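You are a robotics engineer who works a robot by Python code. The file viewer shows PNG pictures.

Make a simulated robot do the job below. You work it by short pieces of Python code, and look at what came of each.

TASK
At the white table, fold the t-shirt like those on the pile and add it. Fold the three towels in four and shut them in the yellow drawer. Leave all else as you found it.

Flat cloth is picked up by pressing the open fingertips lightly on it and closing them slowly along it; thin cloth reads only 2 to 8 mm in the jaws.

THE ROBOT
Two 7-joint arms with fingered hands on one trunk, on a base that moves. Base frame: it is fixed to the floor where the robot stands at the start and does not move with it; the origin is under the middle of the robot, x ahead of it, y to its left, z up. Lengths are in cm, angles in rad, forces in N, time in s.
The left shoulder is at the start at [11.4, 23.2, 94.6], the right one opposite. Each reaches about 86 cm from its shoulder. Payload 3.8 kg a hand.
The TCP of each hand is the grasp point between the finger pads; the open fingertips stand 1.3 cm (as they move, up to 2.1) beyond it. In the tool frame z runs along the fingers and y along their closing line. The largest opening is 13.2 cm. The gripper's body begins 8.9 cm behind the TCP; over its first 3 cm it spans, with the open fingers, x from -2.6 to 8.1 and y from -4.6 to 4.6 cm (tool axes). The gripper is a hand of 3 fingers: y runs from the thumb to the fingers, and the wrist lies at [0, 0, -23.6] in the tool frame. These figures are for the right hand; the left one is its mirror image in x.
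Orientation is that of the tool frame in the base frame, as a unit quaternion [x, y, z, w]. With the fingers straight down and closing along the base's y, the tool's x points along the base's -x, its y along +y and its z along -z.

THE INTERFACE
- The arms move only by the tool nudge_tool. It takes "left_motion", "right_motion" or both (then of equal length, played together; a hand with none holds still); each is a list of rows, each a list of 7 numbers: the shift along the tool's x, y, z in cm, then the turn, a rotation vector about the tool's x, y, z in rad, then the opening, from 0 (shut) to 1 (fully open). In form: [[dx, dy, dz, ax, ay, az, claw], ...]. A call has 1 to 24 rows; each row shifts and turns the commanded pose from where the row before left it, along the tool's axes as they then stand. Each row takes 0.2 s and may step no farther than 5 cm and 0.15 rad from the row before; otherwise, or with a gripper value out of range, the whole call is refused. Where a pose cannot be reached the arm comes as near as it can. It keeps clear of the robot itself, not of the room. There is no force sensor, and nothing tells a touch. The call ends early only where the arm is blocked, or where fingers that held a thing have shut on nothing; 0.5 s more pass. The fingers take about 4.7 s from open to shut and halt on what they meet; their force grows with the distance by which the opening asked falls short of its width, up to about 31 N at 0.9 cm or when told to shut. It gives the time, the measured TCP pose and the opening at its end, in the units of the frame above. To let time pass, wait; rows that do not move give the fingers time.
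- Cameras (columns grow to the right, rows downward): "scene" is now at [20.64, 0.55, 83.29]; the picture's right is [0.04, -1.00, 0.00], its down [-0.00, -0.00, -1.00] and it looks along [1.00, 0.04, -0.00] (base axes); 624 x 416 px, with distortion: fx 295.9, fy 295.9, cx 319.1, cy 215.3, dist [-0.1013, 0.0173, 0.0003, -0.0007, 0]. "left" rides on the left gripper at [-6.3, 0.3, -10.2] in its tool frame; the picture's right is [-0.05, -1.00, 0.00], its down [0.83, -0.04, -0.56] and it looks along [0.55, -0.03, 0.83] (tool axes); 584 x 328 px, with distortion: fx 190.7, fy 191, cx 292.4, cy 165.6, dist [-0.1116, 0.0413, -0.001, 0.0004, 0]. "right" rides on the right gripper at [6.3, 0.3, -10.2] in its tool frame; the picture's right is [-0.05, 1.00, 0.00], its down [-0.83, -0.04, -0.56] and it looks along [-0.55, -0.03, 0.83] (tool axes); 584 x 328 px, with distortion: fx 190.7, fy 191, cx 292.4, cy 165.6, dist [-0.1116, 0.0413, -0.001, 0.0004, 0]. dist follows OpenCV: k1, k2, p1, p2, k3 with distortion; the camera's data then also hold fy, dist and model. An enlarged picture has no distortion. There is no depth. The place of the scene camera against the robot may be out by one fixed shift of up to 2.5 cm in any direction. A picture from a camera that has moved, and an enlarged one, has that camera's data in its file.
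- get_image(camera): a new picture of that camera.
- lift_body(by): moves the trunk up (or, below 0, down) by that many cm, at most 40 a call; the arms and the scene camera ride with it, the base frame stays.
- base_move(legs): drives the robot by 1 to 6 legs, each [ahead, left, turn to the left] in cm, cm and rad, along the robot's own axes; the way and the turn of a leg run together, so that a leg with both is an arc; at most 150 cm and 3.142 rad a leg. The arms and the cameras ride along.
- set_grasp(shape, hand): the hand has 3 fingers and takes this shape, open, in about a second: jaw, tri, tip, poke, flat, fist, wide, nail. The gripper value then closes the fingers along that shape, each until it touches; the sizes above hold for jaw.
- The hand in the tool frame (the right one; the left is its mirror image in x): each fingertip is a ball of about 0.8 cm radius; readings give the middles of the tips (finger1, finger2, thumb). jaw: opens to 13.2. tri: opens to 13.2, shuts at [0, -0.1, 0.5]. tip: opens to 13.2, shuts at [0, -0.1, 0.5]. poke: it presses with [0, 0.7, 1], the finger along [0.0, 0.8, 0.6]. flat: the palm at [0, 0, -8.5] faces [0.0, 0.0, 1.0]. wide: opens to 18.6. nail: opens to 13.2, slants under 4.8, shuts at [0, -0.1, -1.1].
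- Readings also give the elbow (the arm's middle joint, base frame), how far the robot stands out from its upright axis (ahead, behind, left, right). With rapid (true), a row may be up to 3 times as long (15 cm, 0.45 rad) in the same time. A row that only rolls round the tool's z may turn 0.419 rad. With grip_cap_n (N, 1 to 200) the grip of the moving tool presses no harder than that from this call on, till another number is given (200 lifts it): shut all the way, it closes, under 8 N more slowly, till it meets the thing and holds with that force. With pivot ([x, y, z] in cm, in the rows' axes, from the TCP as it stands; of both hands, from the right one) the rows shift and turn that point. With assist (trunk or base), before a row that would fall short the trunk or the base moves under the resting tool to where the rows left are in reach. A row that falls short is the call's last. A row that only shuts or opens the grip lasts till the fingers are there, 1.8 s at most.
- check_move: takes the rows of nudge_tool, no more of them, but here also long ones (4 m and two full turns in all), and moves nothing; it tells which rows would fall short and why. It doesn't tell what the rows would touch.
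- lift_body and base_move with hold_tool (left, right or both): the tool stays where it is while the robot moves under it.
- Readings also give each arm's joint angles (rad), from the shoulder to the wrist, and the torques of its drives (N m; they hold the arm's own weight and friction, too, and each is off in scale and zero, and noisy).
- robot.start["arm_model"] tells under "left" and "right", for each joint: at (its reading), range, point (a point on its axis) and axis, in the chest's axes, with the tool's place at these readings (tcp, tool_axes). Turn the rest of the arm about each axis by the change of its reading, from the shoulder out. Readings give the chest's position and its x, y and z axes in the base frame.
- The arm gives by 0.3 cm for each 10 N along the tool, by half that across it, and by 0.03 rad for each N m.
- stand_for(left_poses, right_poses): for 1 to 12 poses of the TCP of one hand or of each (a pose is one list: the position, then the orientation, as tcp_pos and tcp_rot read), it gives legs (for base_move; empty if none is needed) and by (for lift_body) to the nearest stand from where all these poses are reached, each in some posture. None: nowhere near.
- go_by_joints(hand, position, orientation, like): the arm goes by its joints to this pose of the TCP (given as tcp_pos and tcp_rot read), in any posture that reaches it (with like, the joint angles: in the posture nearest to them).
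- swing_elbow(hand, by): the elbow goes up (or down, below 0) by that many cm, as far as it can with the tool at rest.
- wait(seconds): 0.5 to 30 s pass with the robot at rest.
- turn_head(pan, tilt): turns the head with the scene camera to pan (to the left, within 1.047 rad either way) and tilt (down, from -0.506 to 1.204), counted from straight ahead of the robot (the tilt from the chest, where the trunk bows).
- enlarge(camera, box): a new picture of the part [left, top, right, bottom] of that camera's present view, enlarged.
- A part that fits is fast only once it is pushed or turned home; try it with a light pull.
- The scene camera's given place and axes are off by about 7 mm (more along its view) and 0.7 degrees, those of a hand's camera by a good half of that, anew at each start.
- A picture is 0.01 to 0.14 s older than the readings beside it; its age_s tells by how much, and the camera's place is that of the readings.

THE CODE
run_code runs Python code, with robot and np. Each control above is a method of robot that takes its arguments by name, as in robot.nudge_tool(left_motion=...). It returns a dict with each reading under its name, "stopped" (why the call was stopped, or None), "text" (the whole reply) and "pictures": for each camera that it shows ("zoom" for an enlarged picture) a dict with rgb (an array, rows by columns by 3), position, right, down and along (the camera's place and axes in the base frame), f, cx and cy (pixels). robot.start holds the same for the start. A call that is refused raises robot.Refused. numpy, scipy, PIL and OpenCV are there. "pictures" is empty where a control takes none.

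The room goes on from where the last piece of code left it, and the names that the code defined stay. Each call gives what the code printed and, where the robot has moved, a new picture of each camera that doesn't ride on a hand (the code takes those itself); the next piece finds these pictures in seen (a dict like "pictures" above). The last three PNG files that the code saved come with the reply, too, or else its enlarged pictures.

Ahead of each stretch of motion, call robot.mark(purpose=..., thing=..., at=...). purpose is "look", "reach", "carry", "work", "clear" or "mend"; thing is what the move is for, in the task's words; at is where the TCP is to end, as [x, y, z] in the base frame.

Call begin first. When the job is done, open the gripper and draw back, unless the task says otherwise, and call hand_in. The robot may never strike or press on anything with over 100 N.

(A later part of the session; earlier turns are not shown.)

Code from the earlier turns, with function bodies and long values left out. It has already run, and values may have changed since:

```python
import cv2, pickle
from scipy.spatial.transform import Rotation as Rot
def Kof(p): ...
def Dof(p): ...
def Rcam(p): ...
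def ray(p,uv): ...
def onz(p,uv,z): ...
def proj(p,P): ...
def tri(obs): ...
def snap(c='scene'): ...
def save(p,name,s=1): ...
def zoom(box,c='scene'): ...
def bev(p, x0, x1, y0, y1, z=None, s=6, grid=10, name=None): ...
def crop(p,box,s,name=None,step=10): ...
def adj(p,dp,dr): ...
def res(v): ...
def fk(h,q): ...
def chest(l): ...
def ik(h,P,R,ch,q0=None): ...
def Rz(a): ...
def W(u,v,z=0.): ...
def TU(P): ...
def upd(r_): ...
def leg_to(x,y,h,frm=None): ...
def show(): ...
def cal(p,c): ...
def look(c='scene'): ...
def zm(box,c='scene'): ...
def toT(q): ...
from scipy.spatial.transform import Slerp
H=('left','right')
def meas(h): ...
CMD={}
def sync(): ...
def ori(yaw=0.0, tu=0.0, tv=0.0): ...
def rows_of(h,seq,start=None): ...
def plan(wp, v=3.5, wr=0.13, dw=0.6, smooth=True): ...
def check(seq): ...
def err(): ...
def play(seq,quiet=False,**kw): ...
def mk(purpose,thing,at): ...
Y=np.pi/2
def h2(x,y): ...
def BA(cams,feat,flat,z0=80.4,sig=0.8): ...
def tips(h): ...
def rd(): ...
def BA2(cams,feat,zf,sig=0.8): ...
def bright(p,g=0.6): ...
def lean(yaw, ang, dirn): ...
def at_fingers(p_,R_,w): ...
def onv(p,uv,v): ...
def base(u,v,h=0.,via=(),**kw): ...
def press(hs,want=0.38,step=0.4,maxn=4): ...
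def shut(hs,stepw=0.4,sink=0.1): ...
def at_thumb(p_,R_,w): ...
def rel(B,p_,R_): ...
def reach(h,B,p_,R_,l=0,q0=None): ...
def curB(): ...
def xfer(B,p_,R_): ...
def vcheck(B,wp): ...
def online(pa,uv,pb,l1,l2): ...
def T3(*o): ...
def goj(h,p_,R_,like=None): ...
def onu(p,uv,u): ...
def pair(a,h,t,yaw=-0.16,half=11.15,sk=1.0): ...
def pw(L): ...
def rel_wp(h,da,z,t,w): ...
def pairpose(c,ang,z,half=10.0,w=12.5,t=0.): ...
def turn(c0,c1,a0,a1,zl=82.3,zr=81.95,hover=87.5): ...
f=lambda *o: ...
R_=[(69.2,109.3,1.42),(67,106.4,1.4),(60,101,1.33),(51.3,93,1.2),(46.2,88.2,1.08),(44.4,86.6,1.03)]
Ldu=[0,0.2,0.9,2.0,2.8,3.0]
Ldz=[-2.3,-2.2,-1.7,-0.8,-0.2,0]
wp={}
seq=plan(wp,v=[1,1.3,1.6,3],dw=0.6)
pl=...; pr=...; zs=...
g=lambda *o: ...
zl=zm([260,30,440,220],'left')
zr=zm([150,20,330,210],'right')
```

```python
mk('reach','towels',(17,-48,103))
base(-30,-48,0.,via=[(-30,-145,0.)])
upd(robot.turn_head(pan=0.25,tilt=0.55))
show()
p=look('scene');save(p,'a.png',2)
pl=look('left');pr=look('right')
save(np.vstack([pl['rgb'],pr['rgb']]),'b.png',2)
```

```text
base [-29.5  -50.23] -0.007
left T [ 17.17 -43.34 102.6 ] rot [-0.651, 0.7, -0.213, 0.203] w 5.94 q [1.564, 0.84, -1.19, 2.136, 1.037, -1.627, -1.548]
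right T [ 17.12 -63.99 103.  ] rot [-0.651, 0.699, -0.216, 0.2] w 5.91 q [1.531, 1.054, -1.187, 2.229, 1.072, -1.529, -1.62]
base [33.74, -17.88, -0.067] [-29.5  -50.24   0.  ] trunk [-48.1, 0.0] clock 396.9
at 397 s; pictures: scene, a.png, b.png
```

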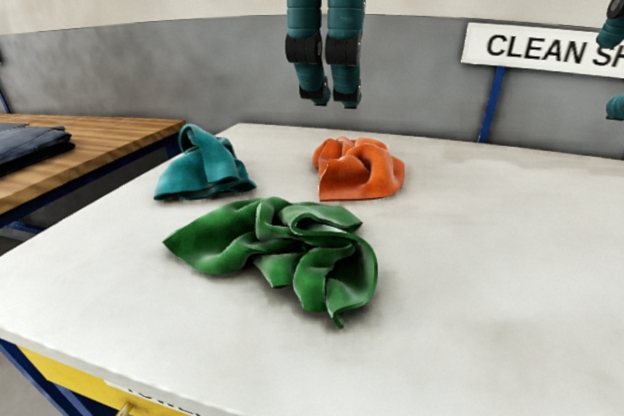

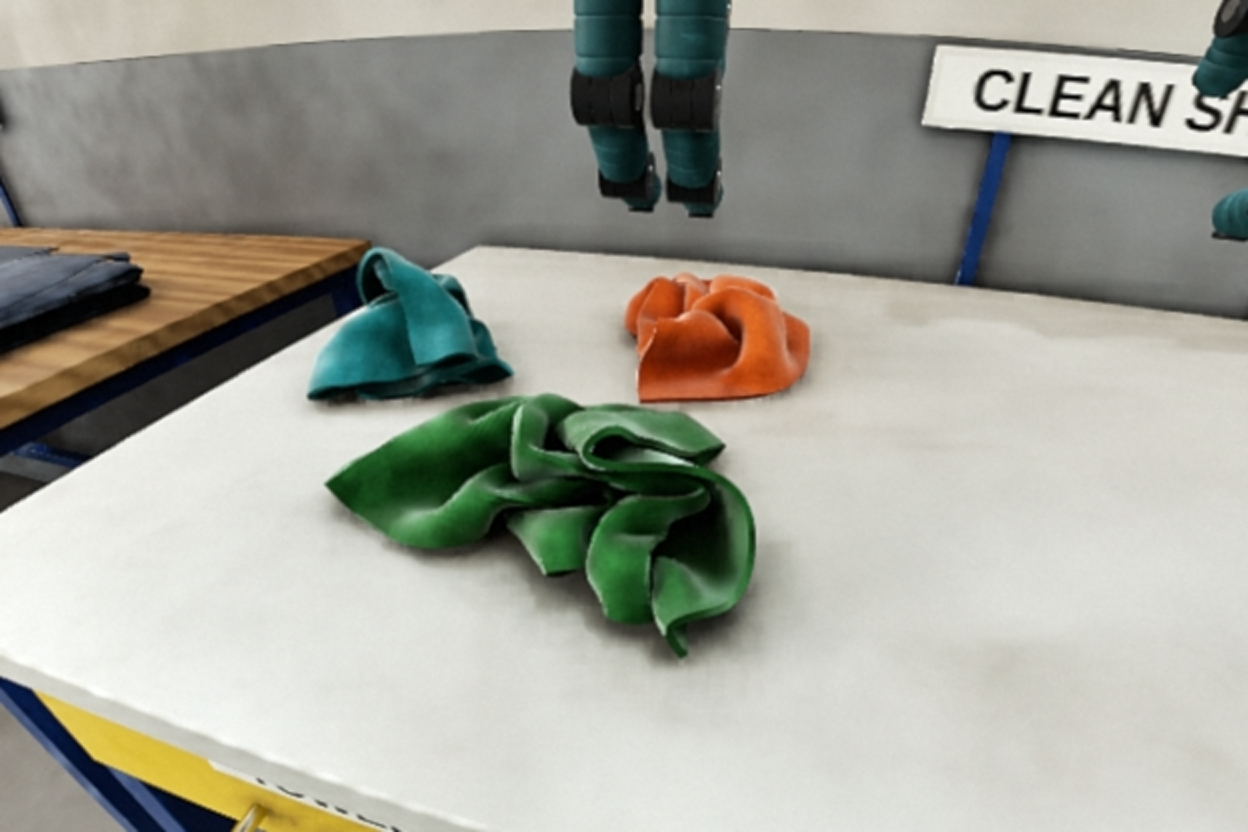

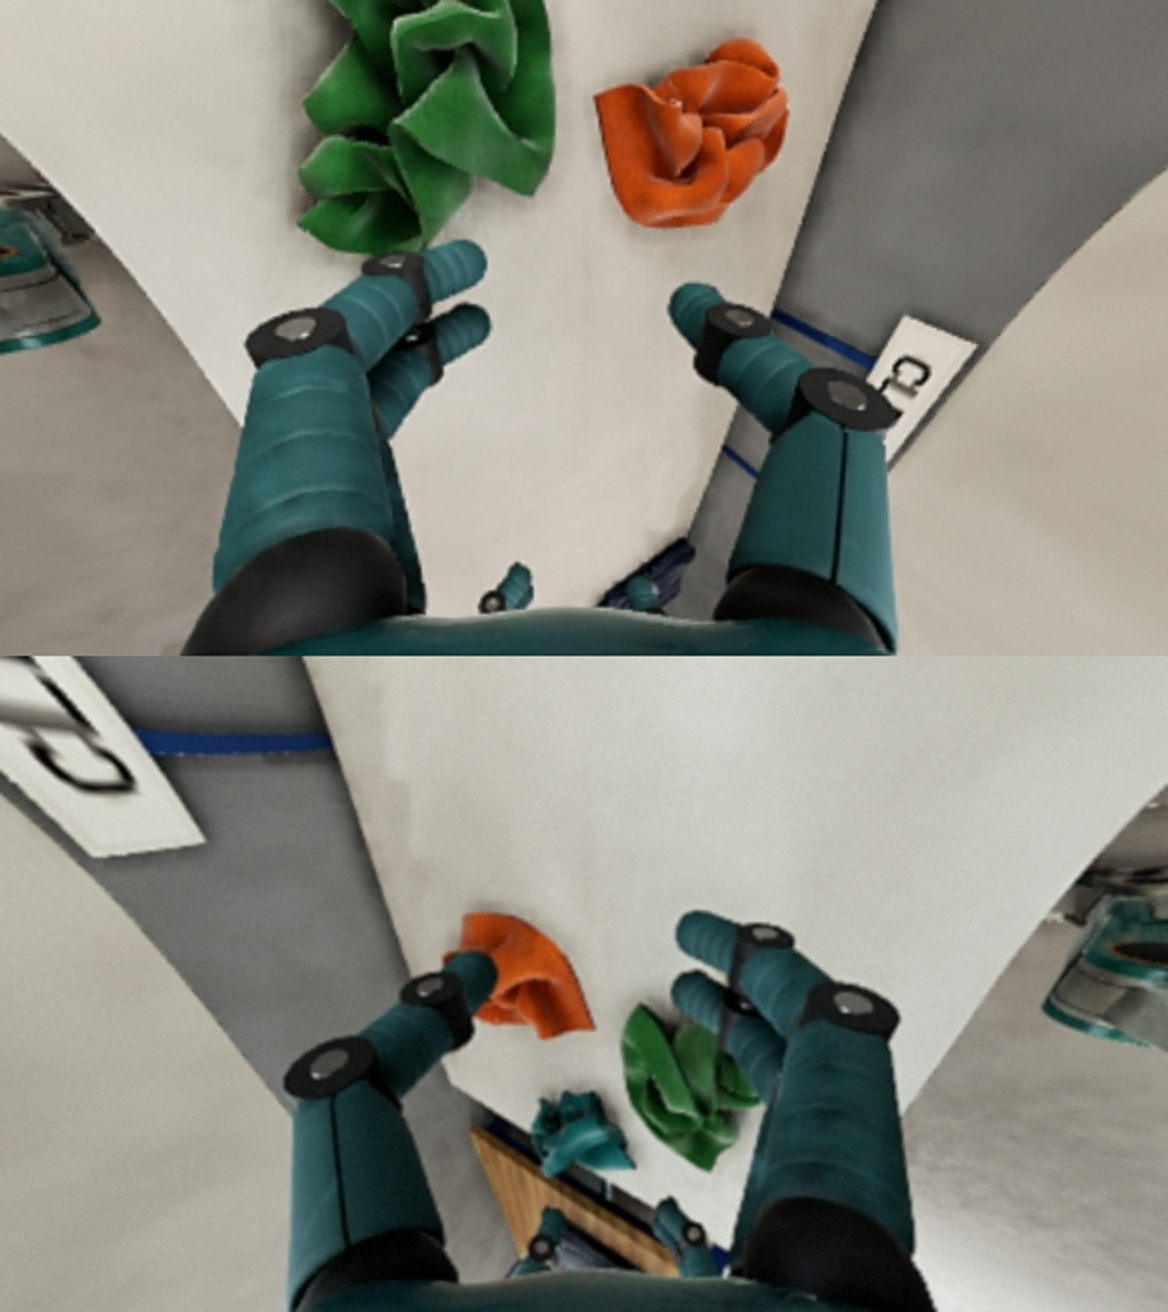

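```python
zs=zm([150,180,400,345],'scene');save(bright(zs,.6),'a.png',2)
zl=zm([130,0,300,135],'left');save(bright(zl,.6),'b.png',2)
zr=zm([295,160,400,270],'right');save(bright(zr,.6),'c.png',2)
```

```text
at 397 s; pictures: a.png, b.png, c.png
```

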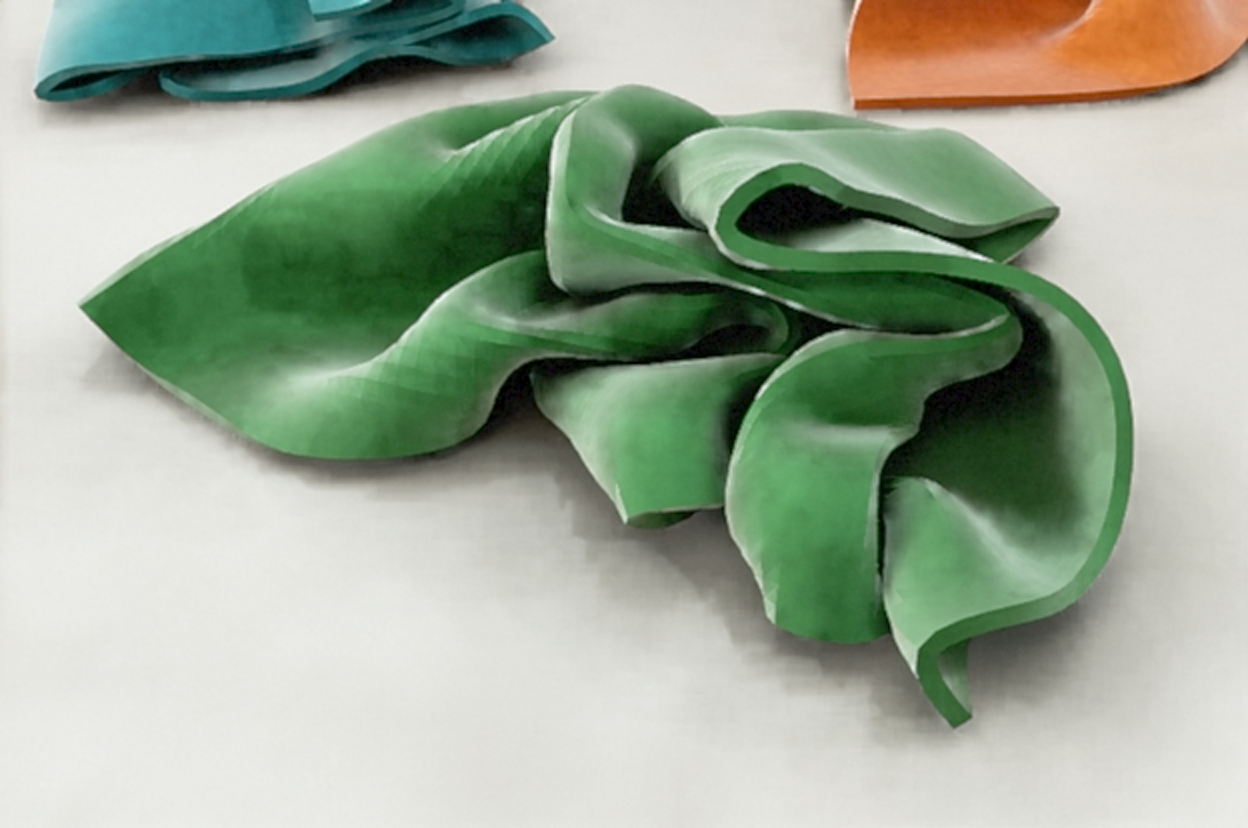

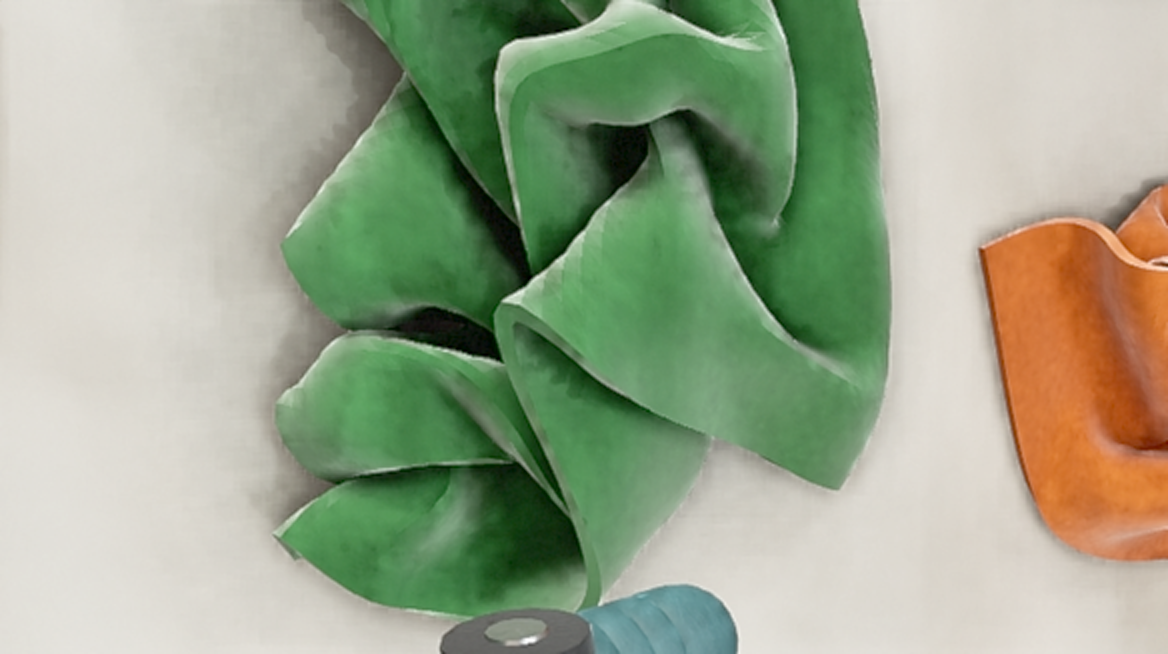

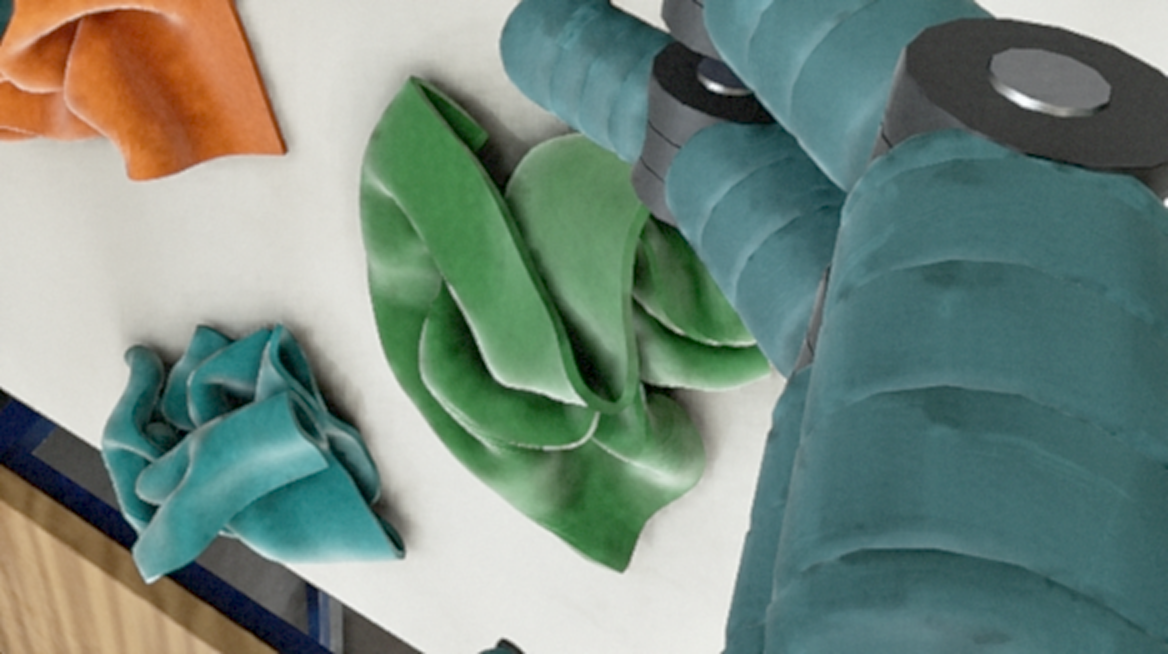

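```python
def dens(pts,n=25):
    pts=np.array(pts,float);return np.vstack([np.linspace(a,b,n,endpoint=False) for a,b in zip(pts[:-1],pts[1:])]+[pts[-1:]])
def curve3(pa,A,pb,Bp,sa=2,sb=2):
    # monotone (dtw) epipolar match of two polylines
    A=dens(A,6)/sa;Bp=dens(Bp,25)/sb
    da=ray(pa,A);db=ray(pb,Bp);oa=np.array(pa['position']);ob=np.array(pb['position'])
    n=np.cross(da[:,None],db[None]);C=np.abs(n@(ob-oa))/np.linalg.norm(n,axis=2)
    D=C.copy()**2;bk=np.zeros(C.shape,int)
    D[0,:]+=0.002*np.arange(C.shape[1])
    for i in range(1,len(A)):
        for j in range(C.shape[1]):
            lo=max(0,j-18);c=D[i-1,lo:j+1]+0.0004*(j-np.arange(lo,j+1))**2;k=c.argmin();D[i,j]+=c[k];bk[i,j]=lo+k
    j=(D[-1]+0.002*np.arange(C.shape[1])[::-1]).argmin();J=[j]
    for i in range(len(A)-1,0,-1): j=bk[i,j];J.append(j)
    J=J[::-1]
    return np.array([tri([(pa,A[i]),(pb,Bp[j])])[0] for i,j in enumerate(J)]),C[np.arange(len(A)),J]
X,e=curve3(zs,[(958,722),(925,662),(965,625),(1070,595),(1120,500),(1115,380),(1075,305),(990,268),(860,260),(745,255),(728,215),(790,172),(860,200),(950,228),(1056,212)],
  zl,[(297,558),(277,535),(320,580),(400,607),(500,618),(590,600),(590,560),(565,490),(535,420),(507,350),(505,310),(530,315),(600,380),(700,430),(838,488)])
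print(np.c_[X,e][::6].round(1));print('len',np.linalg.norm(np.diff(X[::3],axis=0),axis=1).sum())
print('D fold',g((zs,(1058,212)),(zl,(838,488)),(zr,(413,77))))
print("D'",onz(zr,[h2(485,135)],80.6).round(1))
print('A',g((zs,(81,303)),(zr,(622,571))))
print('B',g((zs,(627,522)),(zl,(282,245))))
print('C',g((zs,(958,725)),(zl,(297,558))))
```

```text
[[  9.2 -45.1  80.7   0. ]
 [  9.3 -44.6  82.2   0.3]
 [  9.6 -45.1  82.9   0. ]
 [ 11.2 -46.8  82.5   0. ]
 [ 13.4 -47.5  83.    0. ]
 [ 15.8 -47.2  84.2   0.1]
 [ 16.3 -46.1  85.5   0. ]
 [ 16.1 -44.3  86.3   0. ]
 [ 15.6 -41.6  86.4   0. ]
 [ 15.5 -39.2  86.2   0.1]
 [ 15.3 -39.   87.3   0.3]
 [ 16.4 -39.9  87.8   0. ]
 [ 17.9 -41.1  86.4   0. ]
 [ 20.7 -42.7  84.1   0. ]
 [ 25.3 -45.   82.1   0. ]]
len 34.15374867565377
D fold ([26.2, -45.4, 81.4], [0.37, 0.33, 0.33])
D' [[ 23.2 -43.4  80.6]]
A ([14.7, -22.2, 81.9], [0.31, 0.31])
B ([11.5, -37.9, 81.9], [0.25, 0.25])
C ([9.3, -45.4, 80.8], [0.37, 0.37])
at 397 s; pictures: none, as the robot has not moved
```

```python
X,e=curve3(zs,[(81,303),(150,255),(250,195),(330,155),(400,125),(470,100)],zr,[(622,571),(570,537),(520,505),(470,465),(420,420),(390,365)]);print(np.c_[X,e][::6].round(1))
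X,e=curve3(zs,[(81,303),(135,355),(190,400),(250,440),(330,458)],zr,[(622,571),(635,545),(645,525),(670,505),(700,480)]);print(np.c_[X,e][::6].round(1))
print(onz(zs,[h2(250,440),h2(330,458),h2(450,445)],80.2).round(1))
print(zs['position'],zr['position'],zl['position'])
zt=zm([140,110,275,210],'scene');save(bright(zt,.6),'a.png',2)
zo=zm([295,120,420,210],'scene');save(bright(zo,.7),'b.png',2)
zo2=zm([285,10,405,125],'left');save(bright(zo2,.7),'c.png',2)
```

```text
[[ 20.7 -15.7  76.9   0.1]
 [ 24.5 -15.1  75.8   0.3]
 [ 23.1 -20.9  79.8   0.6]
 [ 22.2 -24.7  82.3   0.7]
 [ 21.4 -27.6  84.1   0.6]
 [ 20.8 -30.1  85.7   0.4]]
[[ 14.7 -22.2  81.9   0.6]
 [ 14.5 -23.5  81.1   0. ]
 [ 14.1 -25.1  80.3   0. ]
 [ 13.3 -27.3  80.2   0. ]
 [ 12.7 -29.9  80.9   0.2]]
[[ 13.3 -27.3  80.2]
 [ 13.2 -29.4  80.2]
 [ 14.3 -31.9  80.2]]
[ -8.17 -46.95 103.37] [ 10.91 -70.25 111.57] [ 11.41 -37.12 111.05]
at 397 s; pictures: a.png, b.png, c.png
```

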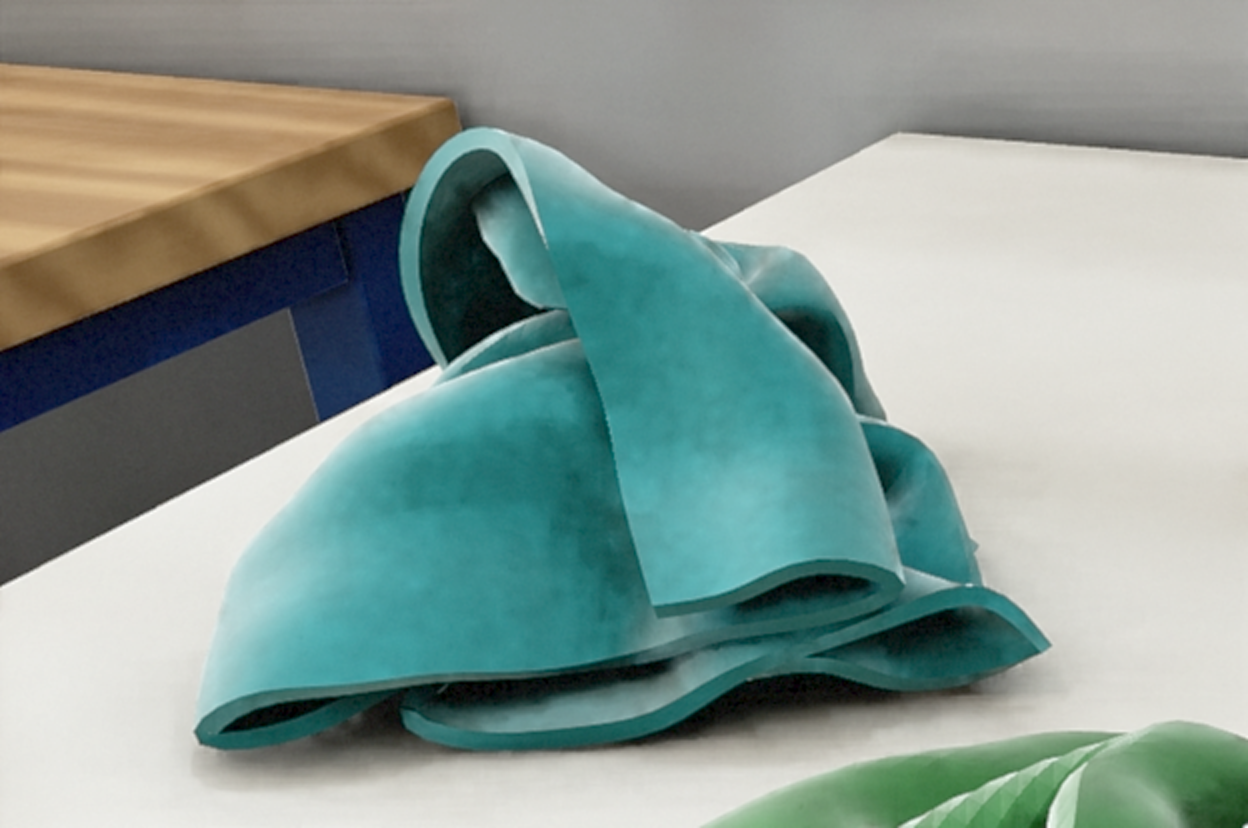

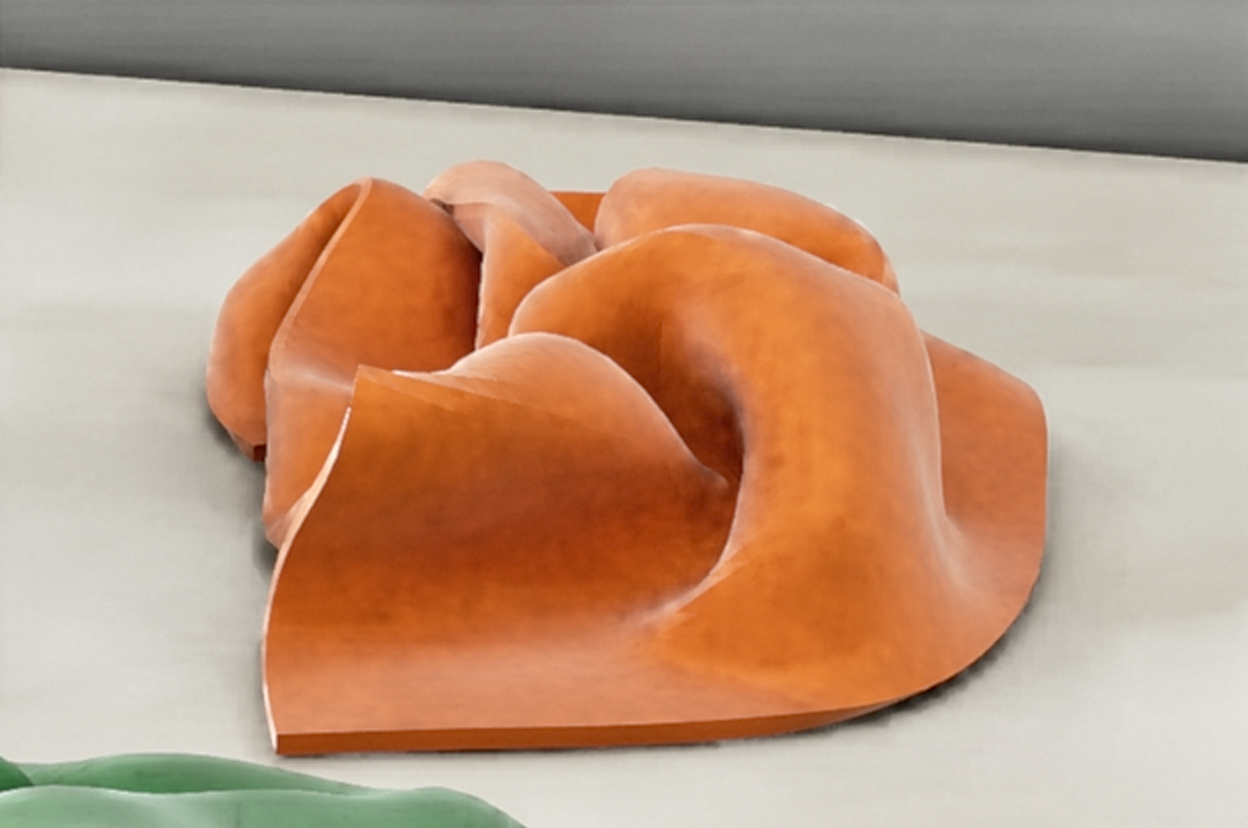

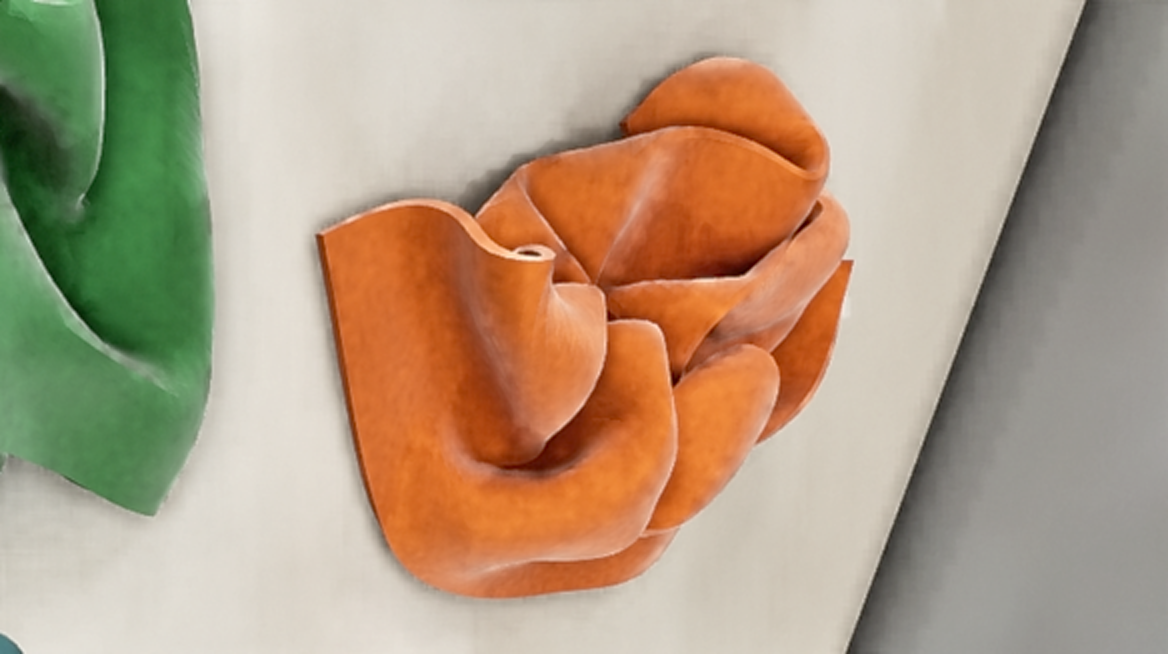

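```python
sync()
RA=ori(Y,-0.15,-0.55);PA=np.array([15.6,-25.2,82.5])
mk('reach','green towel',PA)
seq=plan({'left':[((16,-28,98),ori(Y,.2,-.25),6),(PA-9*RA[:,2],RA,6.0)]},v=3.5)
if 'every row' in check(seq):
    play(seq)
    pl=look('left');zl=zm([200,30,400,200],'left');save(bright(zl,.6),'b.png',2)
    zs=zm([130,170,300,290],'scene');save(bright(zs,.6),'a.png',2)
```

```text
check: every row is in reach
left fingertips at the last pose, as now bent (base frame): [[78.1, 10.2, 89.5], [77.9, 8.1, 90.8], [85.6, 8.4, 89.2]]
rows 9 {'left': ([-0.04, 0.05, 0.03], 0.005, 5.94), 'right': ([-0.0, 0.01, 0.05], 0.0, 5.91)}
at 399 s; pictures: scene, b.png, a.png
```

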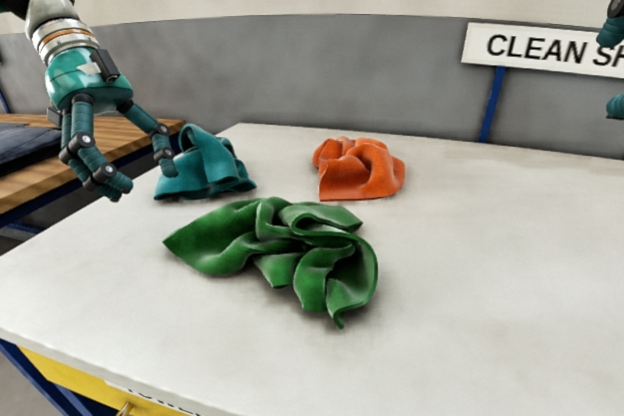

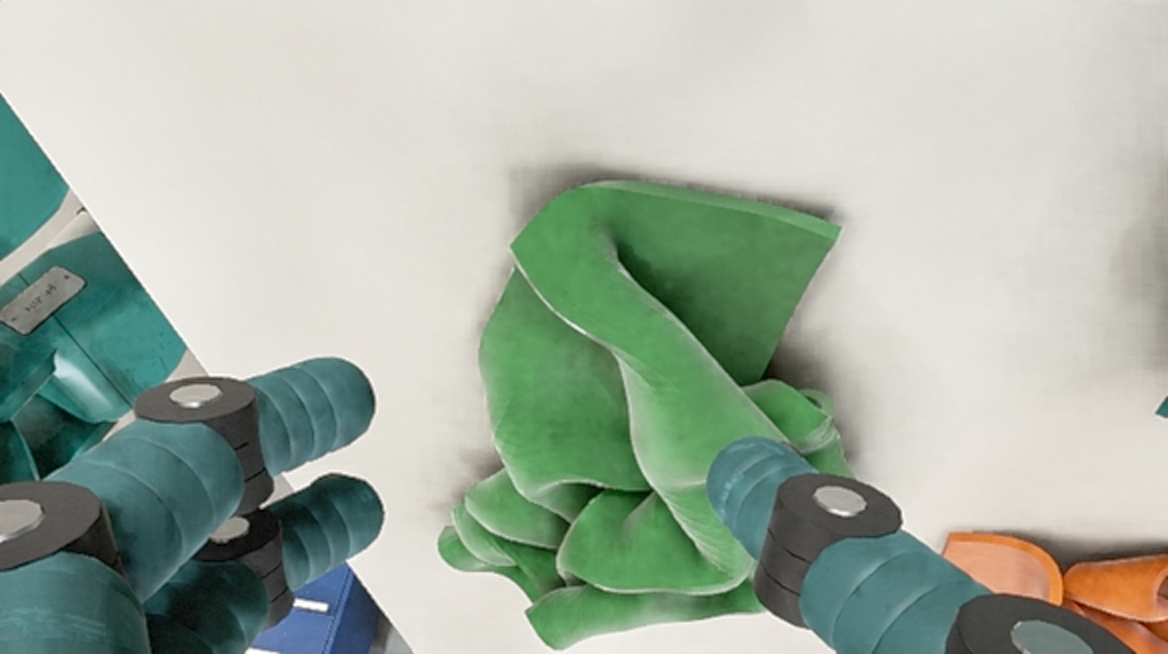

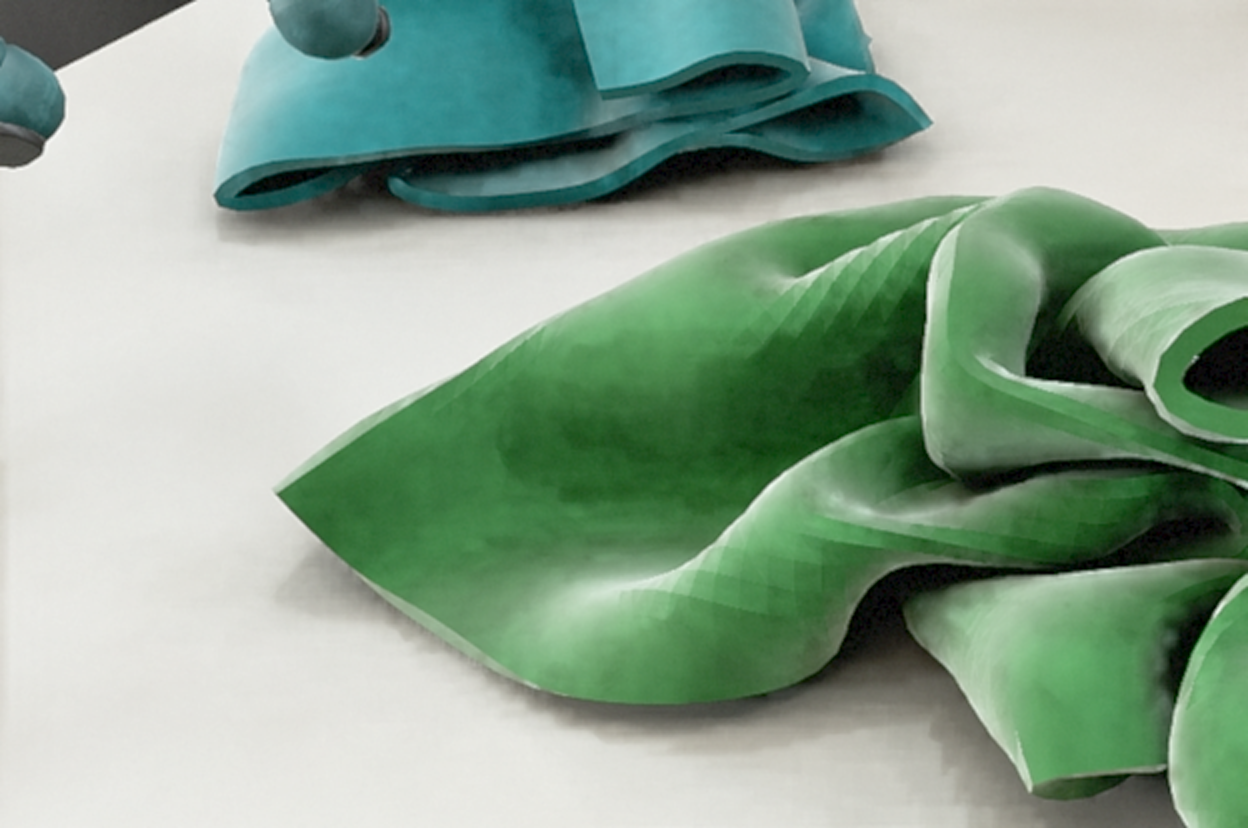

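```python
print('corner,edges',onz(zl,[h2(838,238),h2(720,208),h2(610,190),h2(800,305),h2(768,378)],80.6).round(1))
print('bottom',onz(zl,[h2(841,226),h2(620,180)],80.0).round(1))
print('A',g((zs,(276,490)),(zl,(511,247))))
X,e=curve3(zs,[(276,490),(360,425),(450,378),(540,325),(640,275),(730,238),(830,212)],zl,[(511,247),(550,300),(610,345),(680,400),(740,450),(780,500),(800,560)]);print(np.c_[X,e][::6].round(1))
print(zl['position'])
```

```text
corner,edges [[ 22.8 -22.8  80.6]
 [ 19.7 -22.3  80.6]
 [ 16.9 -22.2  80.6]
 [ 22.6 -25.3  80.6]
 [ 22.7 -28.7  80.6]]
bottom [[ 22.9 -22.9  80. ]
 [ 17.1 -22.3  80. ]]
A ([14.6, -22.4, 82.5], [0.16, 0.16])
[[ 14.6 -22.4  82.5   0.3]
 [ 15.7 -23.3  83.2   0. ]
 [ 17.1 -24.3  83.5   0. ]
 [ 18.6 -25.2  83.8   0. ]
 [ 20.3 -26.4  84.2   0. ]
 [ 21.8 -27.5  84.4   0. ]
 [ 23.  -29.1  84.5   0. ]]
[18.02 -9.82 95.57]
at 399 s; pictures: none, as the robot has not moved
```

```python
sync()
RC=Rz(1.1)@ori(-Y,0.95);PC=np.array([11.2,-45.3,83.0])
mk('reach','green towel',PC)
Rm=Rz(0.55)@ori(-0.1,0,0)@np.eye(3)
hov=PC-8*RC[:,2]+[0,0,1.5]
Rmid=Slerp([0,1],Rot.from_matrix([CMD['right'][1],RC]))(0.5).as_matrix()
seq=plan({'right':[((12,-60,97),Rmid,5),(hov,RC,4.5)],'left':[((16,-20,95),ori(Y,0.1,-.45),6),((14,-22,101),ori(Y,.3,-.4),6.0)]},v=3.5,wr=.145)
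print(hov)
if 'every row' in check(seq):
    play(seq);show()
    pr=look('right');zr=zm([190,30,400,220],'right');save(bright(zr,.6),'b.png',2)
    zs=zm([270,230,420,345],'scene');save(bright(zs,.6),'a.png',2)
```

```text
[  8.25 -51.1   89.15]
check: every row is in reach
left fingertips at the last pose, as now bent (base frame): [[75.6, 8.5, 99.0], [75.2, 6.3, 99.9], [82.7, 7.5, 101.7]]
right fingertips at the last pose, as now bent (base frame): [[71.7, -18.2, 91.9], [73.8, -19.3, 91.8], [70.4, -22.7, 85.7]]
rows 17 {'left': ([0.02, -0.05, 0.04], 0.004, 5.94), 'right': ([0.02, -0.04, -0.01], 0.005, 4.47)}
left T [ 14.02 -22.05 101.04] rot [-0.665, 0.705, -0.242, -0.042] w 5.94 q [1.026, 1.639, -0.85, 2.061, 1.819, -1.019, -2.463]
right T [  8.27 -51.14  89.14] rot [0.235, 0.857, 0.443, 0.12] w 4.47 q [0.583, 0.826, -0.805, 2.246, 0.794, -0.838, 0.148]
base [33.74, -17.88, -0.067] [-29.5  -50.24   0.  ] trunk [-48.1, 0.0] clock 403.0
at 403 s; pictures: scene, b.png, a.png
```

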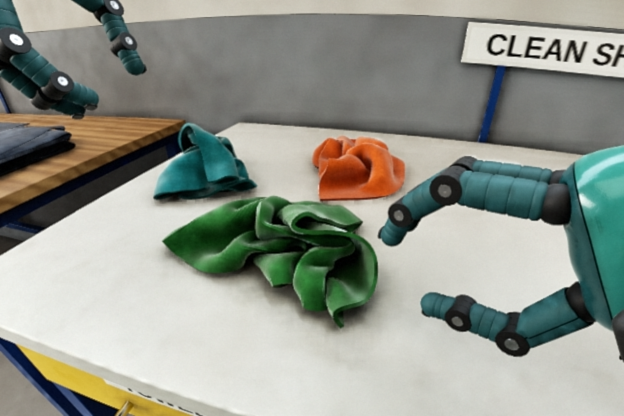

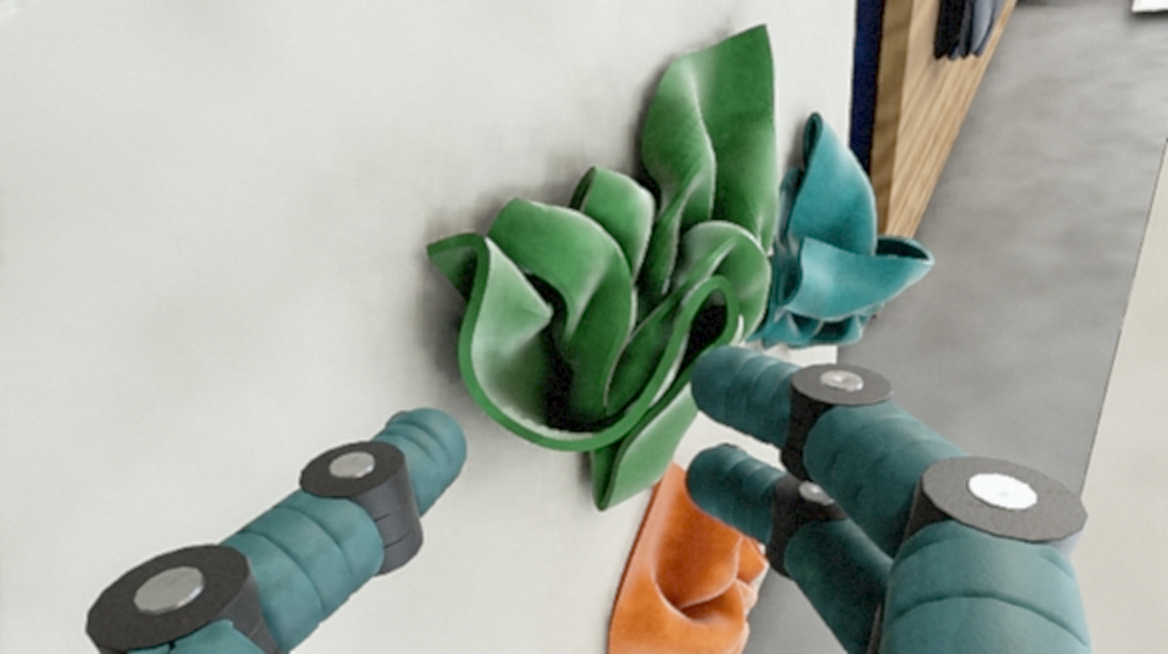

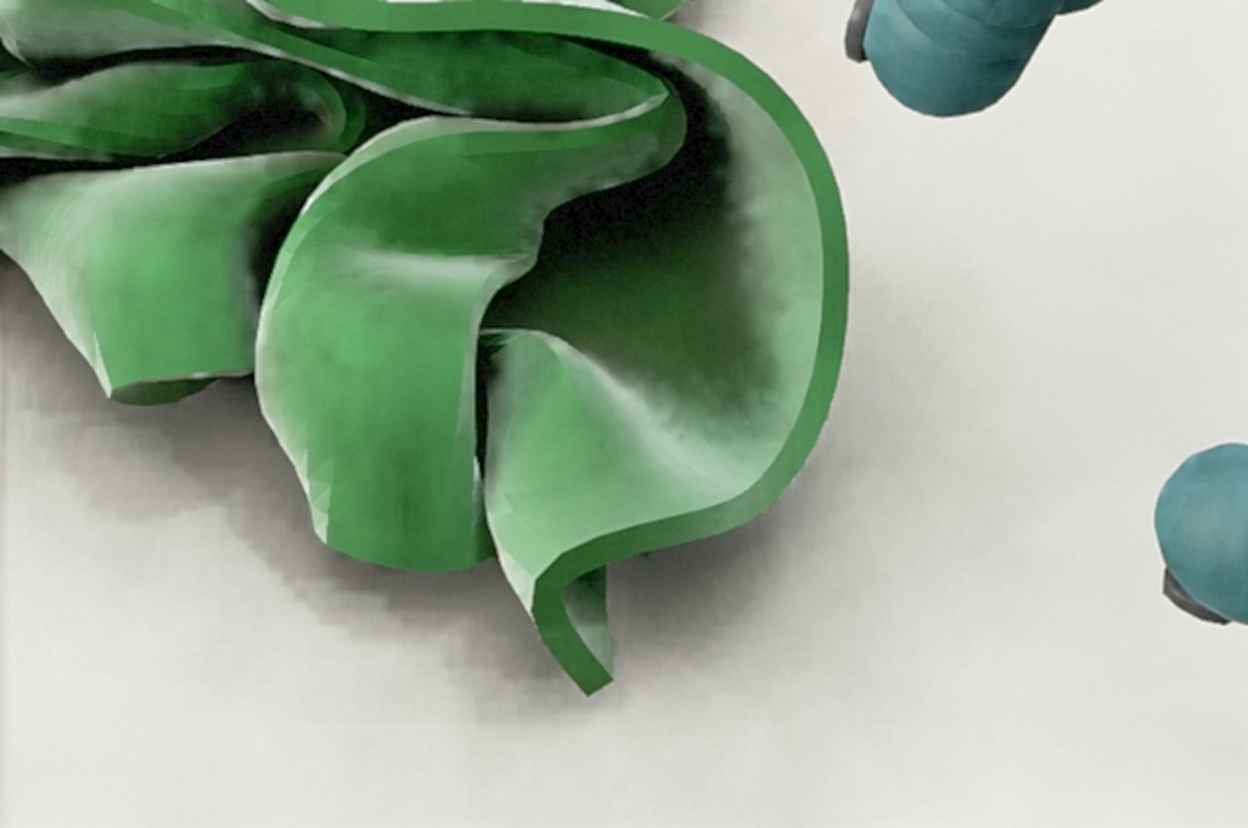

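```python
print('tip',g((zs,(598,688)),(zr,(428,250))))
print('bend',g((zs,(550,580)),(zr,(483,240))))
print('peak',g((zs,(545,333)),(zr,(549,316))))
X,e=curve3(zs,[(598,688),(545,610),(560,568),(640,540),(740,512),(800,450),(830,350),(830,220),(780,100),(680,40)],zr,[(428,250),(470,238),(484,245),(478,290),(465,345),(475,395),(520,428),(570,442),(620,428),(660,380)]);print(np.c_[X,e][::3].round(1))
print(onz(zs,[h2(608,570),h2(648,553)],80.3).round(1))
print('other edge on table',onz(zr,[h2(445,278),h2(466,298)],80.4).round(1))
```

```text
tip ([10.4, -45.1, 78.7], [0.29, 0.29])
bend ([10.4, -44.3, 80.7], [0.3, 0.3])
peak ([14.8, -43.3, 80.9], [0.3, 0.3])
[[  9.6 -45.1  80.3   0. ]
 [  9.8 -44.7  80.6   0. ]
 [ 10.7 -44.2  80.2   0. ]
 [ 11.8 -44.1  79.3   0. ]
 [ 12.9 -44.1  78.5   0. ]
 [ 13.4 -44.6  78.4   0. ]
 [ 14.  -45.1  78.2   0. ]
 [ 14.3 -45.9  78.3   0. ]
 [ 14.  -46.6  79.2   0. ]
 [ 14.6 -47.   79.3   0. ]
 [ 15.1 -47.4  79.5   0. ]
 [ 15.4 -47.5  80.3   0. ]
 [ 15.8 -47.6  81.1   0. ]
 [ 16.3 -47.5  81.9   0. ]
 [ 16.5 -47.3  83.    0. ]
 [ 16.4 -46.9  84.2   0. ]
 [ 16.2 -46.4  85.2   0.2]
 [ 17.8 -45.5  84.3   0.3]
 [ 19.8 -44.5  83.3   0.5]]
[[ 11.5 -44.9  80.3]
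 [ 11.9 -45.4  80.3]]
other edge on table [[ 10.  -46.3  80.4]
 [ 11.1 -46.   80.4]]
at 403 s; pictures: none, as the robot has not moved
```

```python
pl=look('left');c=proj(pl,[11,-45,82])[0];print(c)
zl=zm([int(c[0]-40),int(c[1]-30),int(c[0]+40),int(c[1]+30)],'left');save(bright(zl,.6),'b.png',2)
E=np.array([(9.2,-45.1,80.7),(9.3,-44.6,82.2),(9.6,-45.1,82.9),(11.2,-46.8,82.5),(13.4,-47.5,83.0),(15.8,-47.2,84.2)])
def ov(p_,P,name,s=2,g_=.6,col=(255,0,0)):
    im=cv2.resize(bright(p_,g_),None,fx=s,fy=s,interpolation=cv2.INTER_CUBIC)
    for i,q_ in enumerate(proj(p_,P)):
        x,y=(q_+.5)*s
        if abs(x)<5000 and abs(y)<5000: cv2.circle(im,(int(x),int(y)),5,col,-1);cv2.putText(im,str(i),(int(x)+6,int(y)-6),0,.6,(0,0,255),2)
    save(im,name);return im
ov(zr,E,'c.png');ov(zs,E,'a.png');print(zr['position'],zs['position'])
```

```text
[242.68 151.63]
[ -1.26 -55.75  95.42] [ -8.18 -46.96 103.25]
at 403 s; pictures: b.png, c.png, a.png
```

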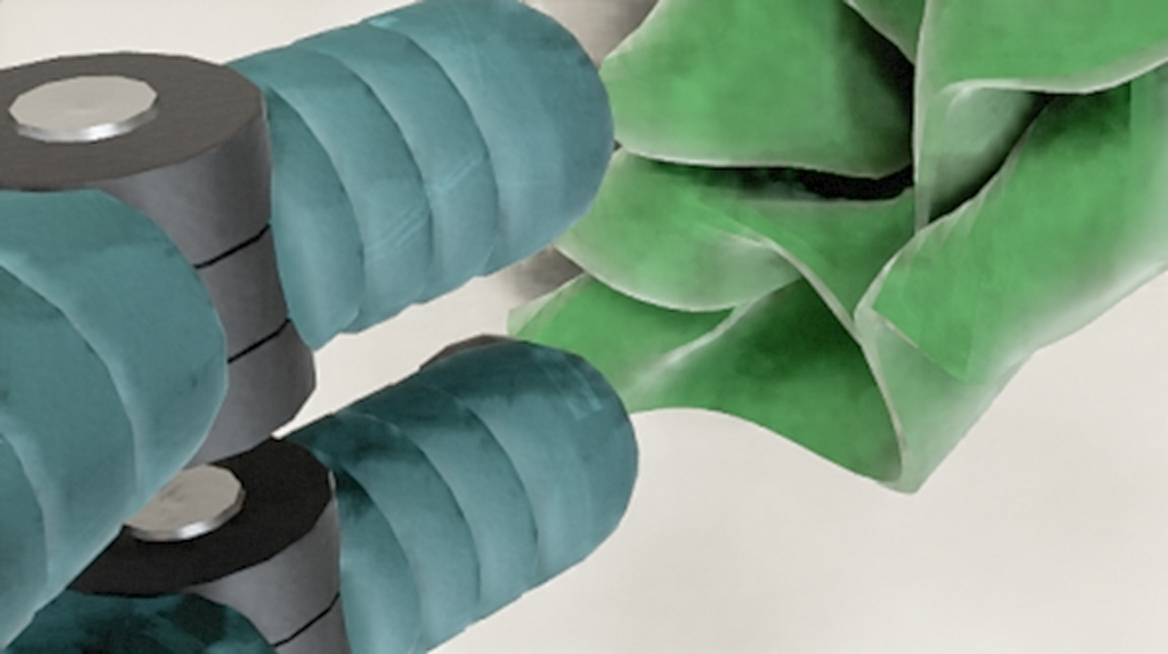

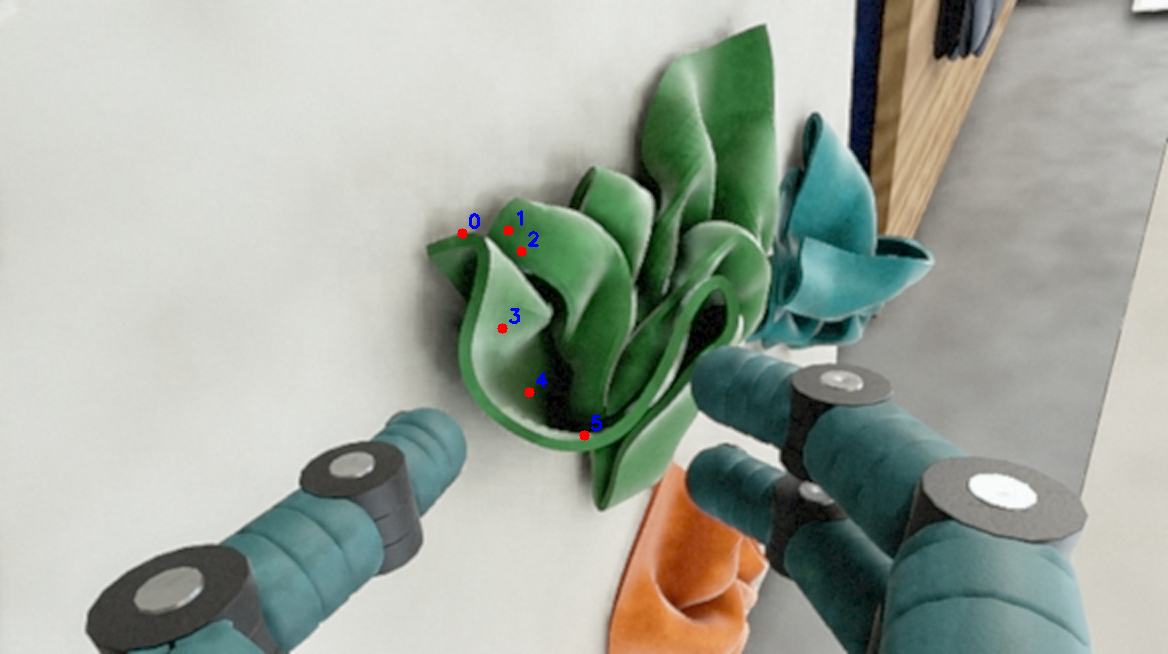

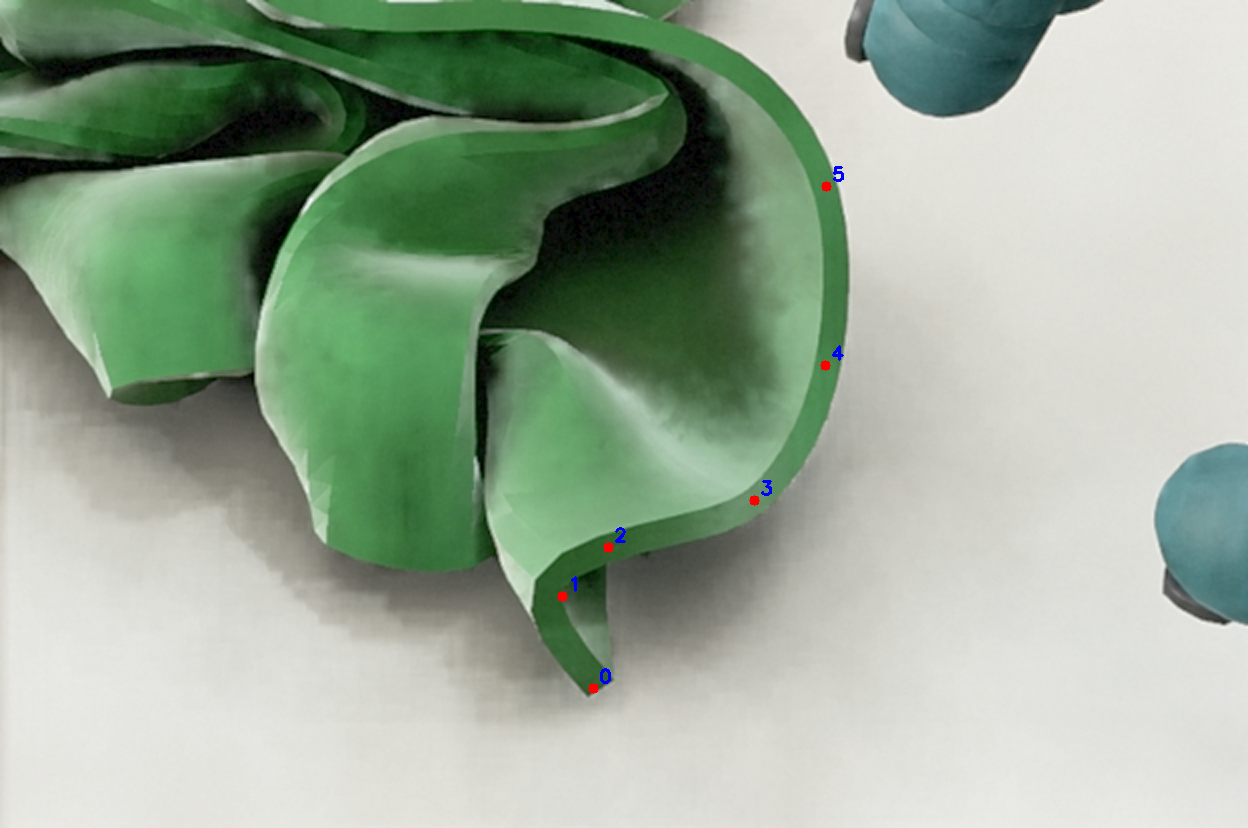

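```python
def on_toolx(p_,uv,h,x):
    t_,R_=meas(h);d=ray(p_,uv)@R_;o=R_.T@(np.array(p_['position'])-t_);return o+d*((x-o[0])/d[:,0])[:,None]
print(on_toolx(zr,[h2(350,465),h2(168,590)],'right',1.0).round(1),on_toolx(zr,[h2(842,381),h2(1002,490)],'right',2.2).round(1))
sync()
RC=Rz(0.95)@ori(-Y,0.95);dC=np.array([np.cos(.95),np.sin(.95),0])
TT=np.array([11.2,-45.7,80.6])
seq=plan({'right':[(at_thumb(TT-3.8*dC+[0,0,.3],RC,4.5),RC,4.5)]},v=1.8)
play(seq);print(tips('right').round(1))
zr=zm([190,60,400,220],'right');save(bright(zr,.6),'b.png',2)
zs=zm([280,240,440,370],'scene');save(bright(zs,.6),'a.png',2)
zl=zm([int(c[0]-40),int(c[1]-30),int(c[0]+40),int(c[1]+30)],'left')
```

```text
[[ 1.  -3.7 -2.1]
 [ 1.  -5.2 -4.8]] [[ 2.2  3.9 -2.2]
 [ 2.2  4.7 -5. ]]
rows 4 {'left': ([0.02, -0.01, -0.1], 0.002, 5.94), 'right': ([0.01, -0.0, -0.1], 0.003, 4.47)}
[[ 10.2 -45.1  85.8]
 [ 12.1 -46.4  85.8]
 [  9.  -48.8  80.7]]
at 404 s; pictures: scene, b.png, a.png
```

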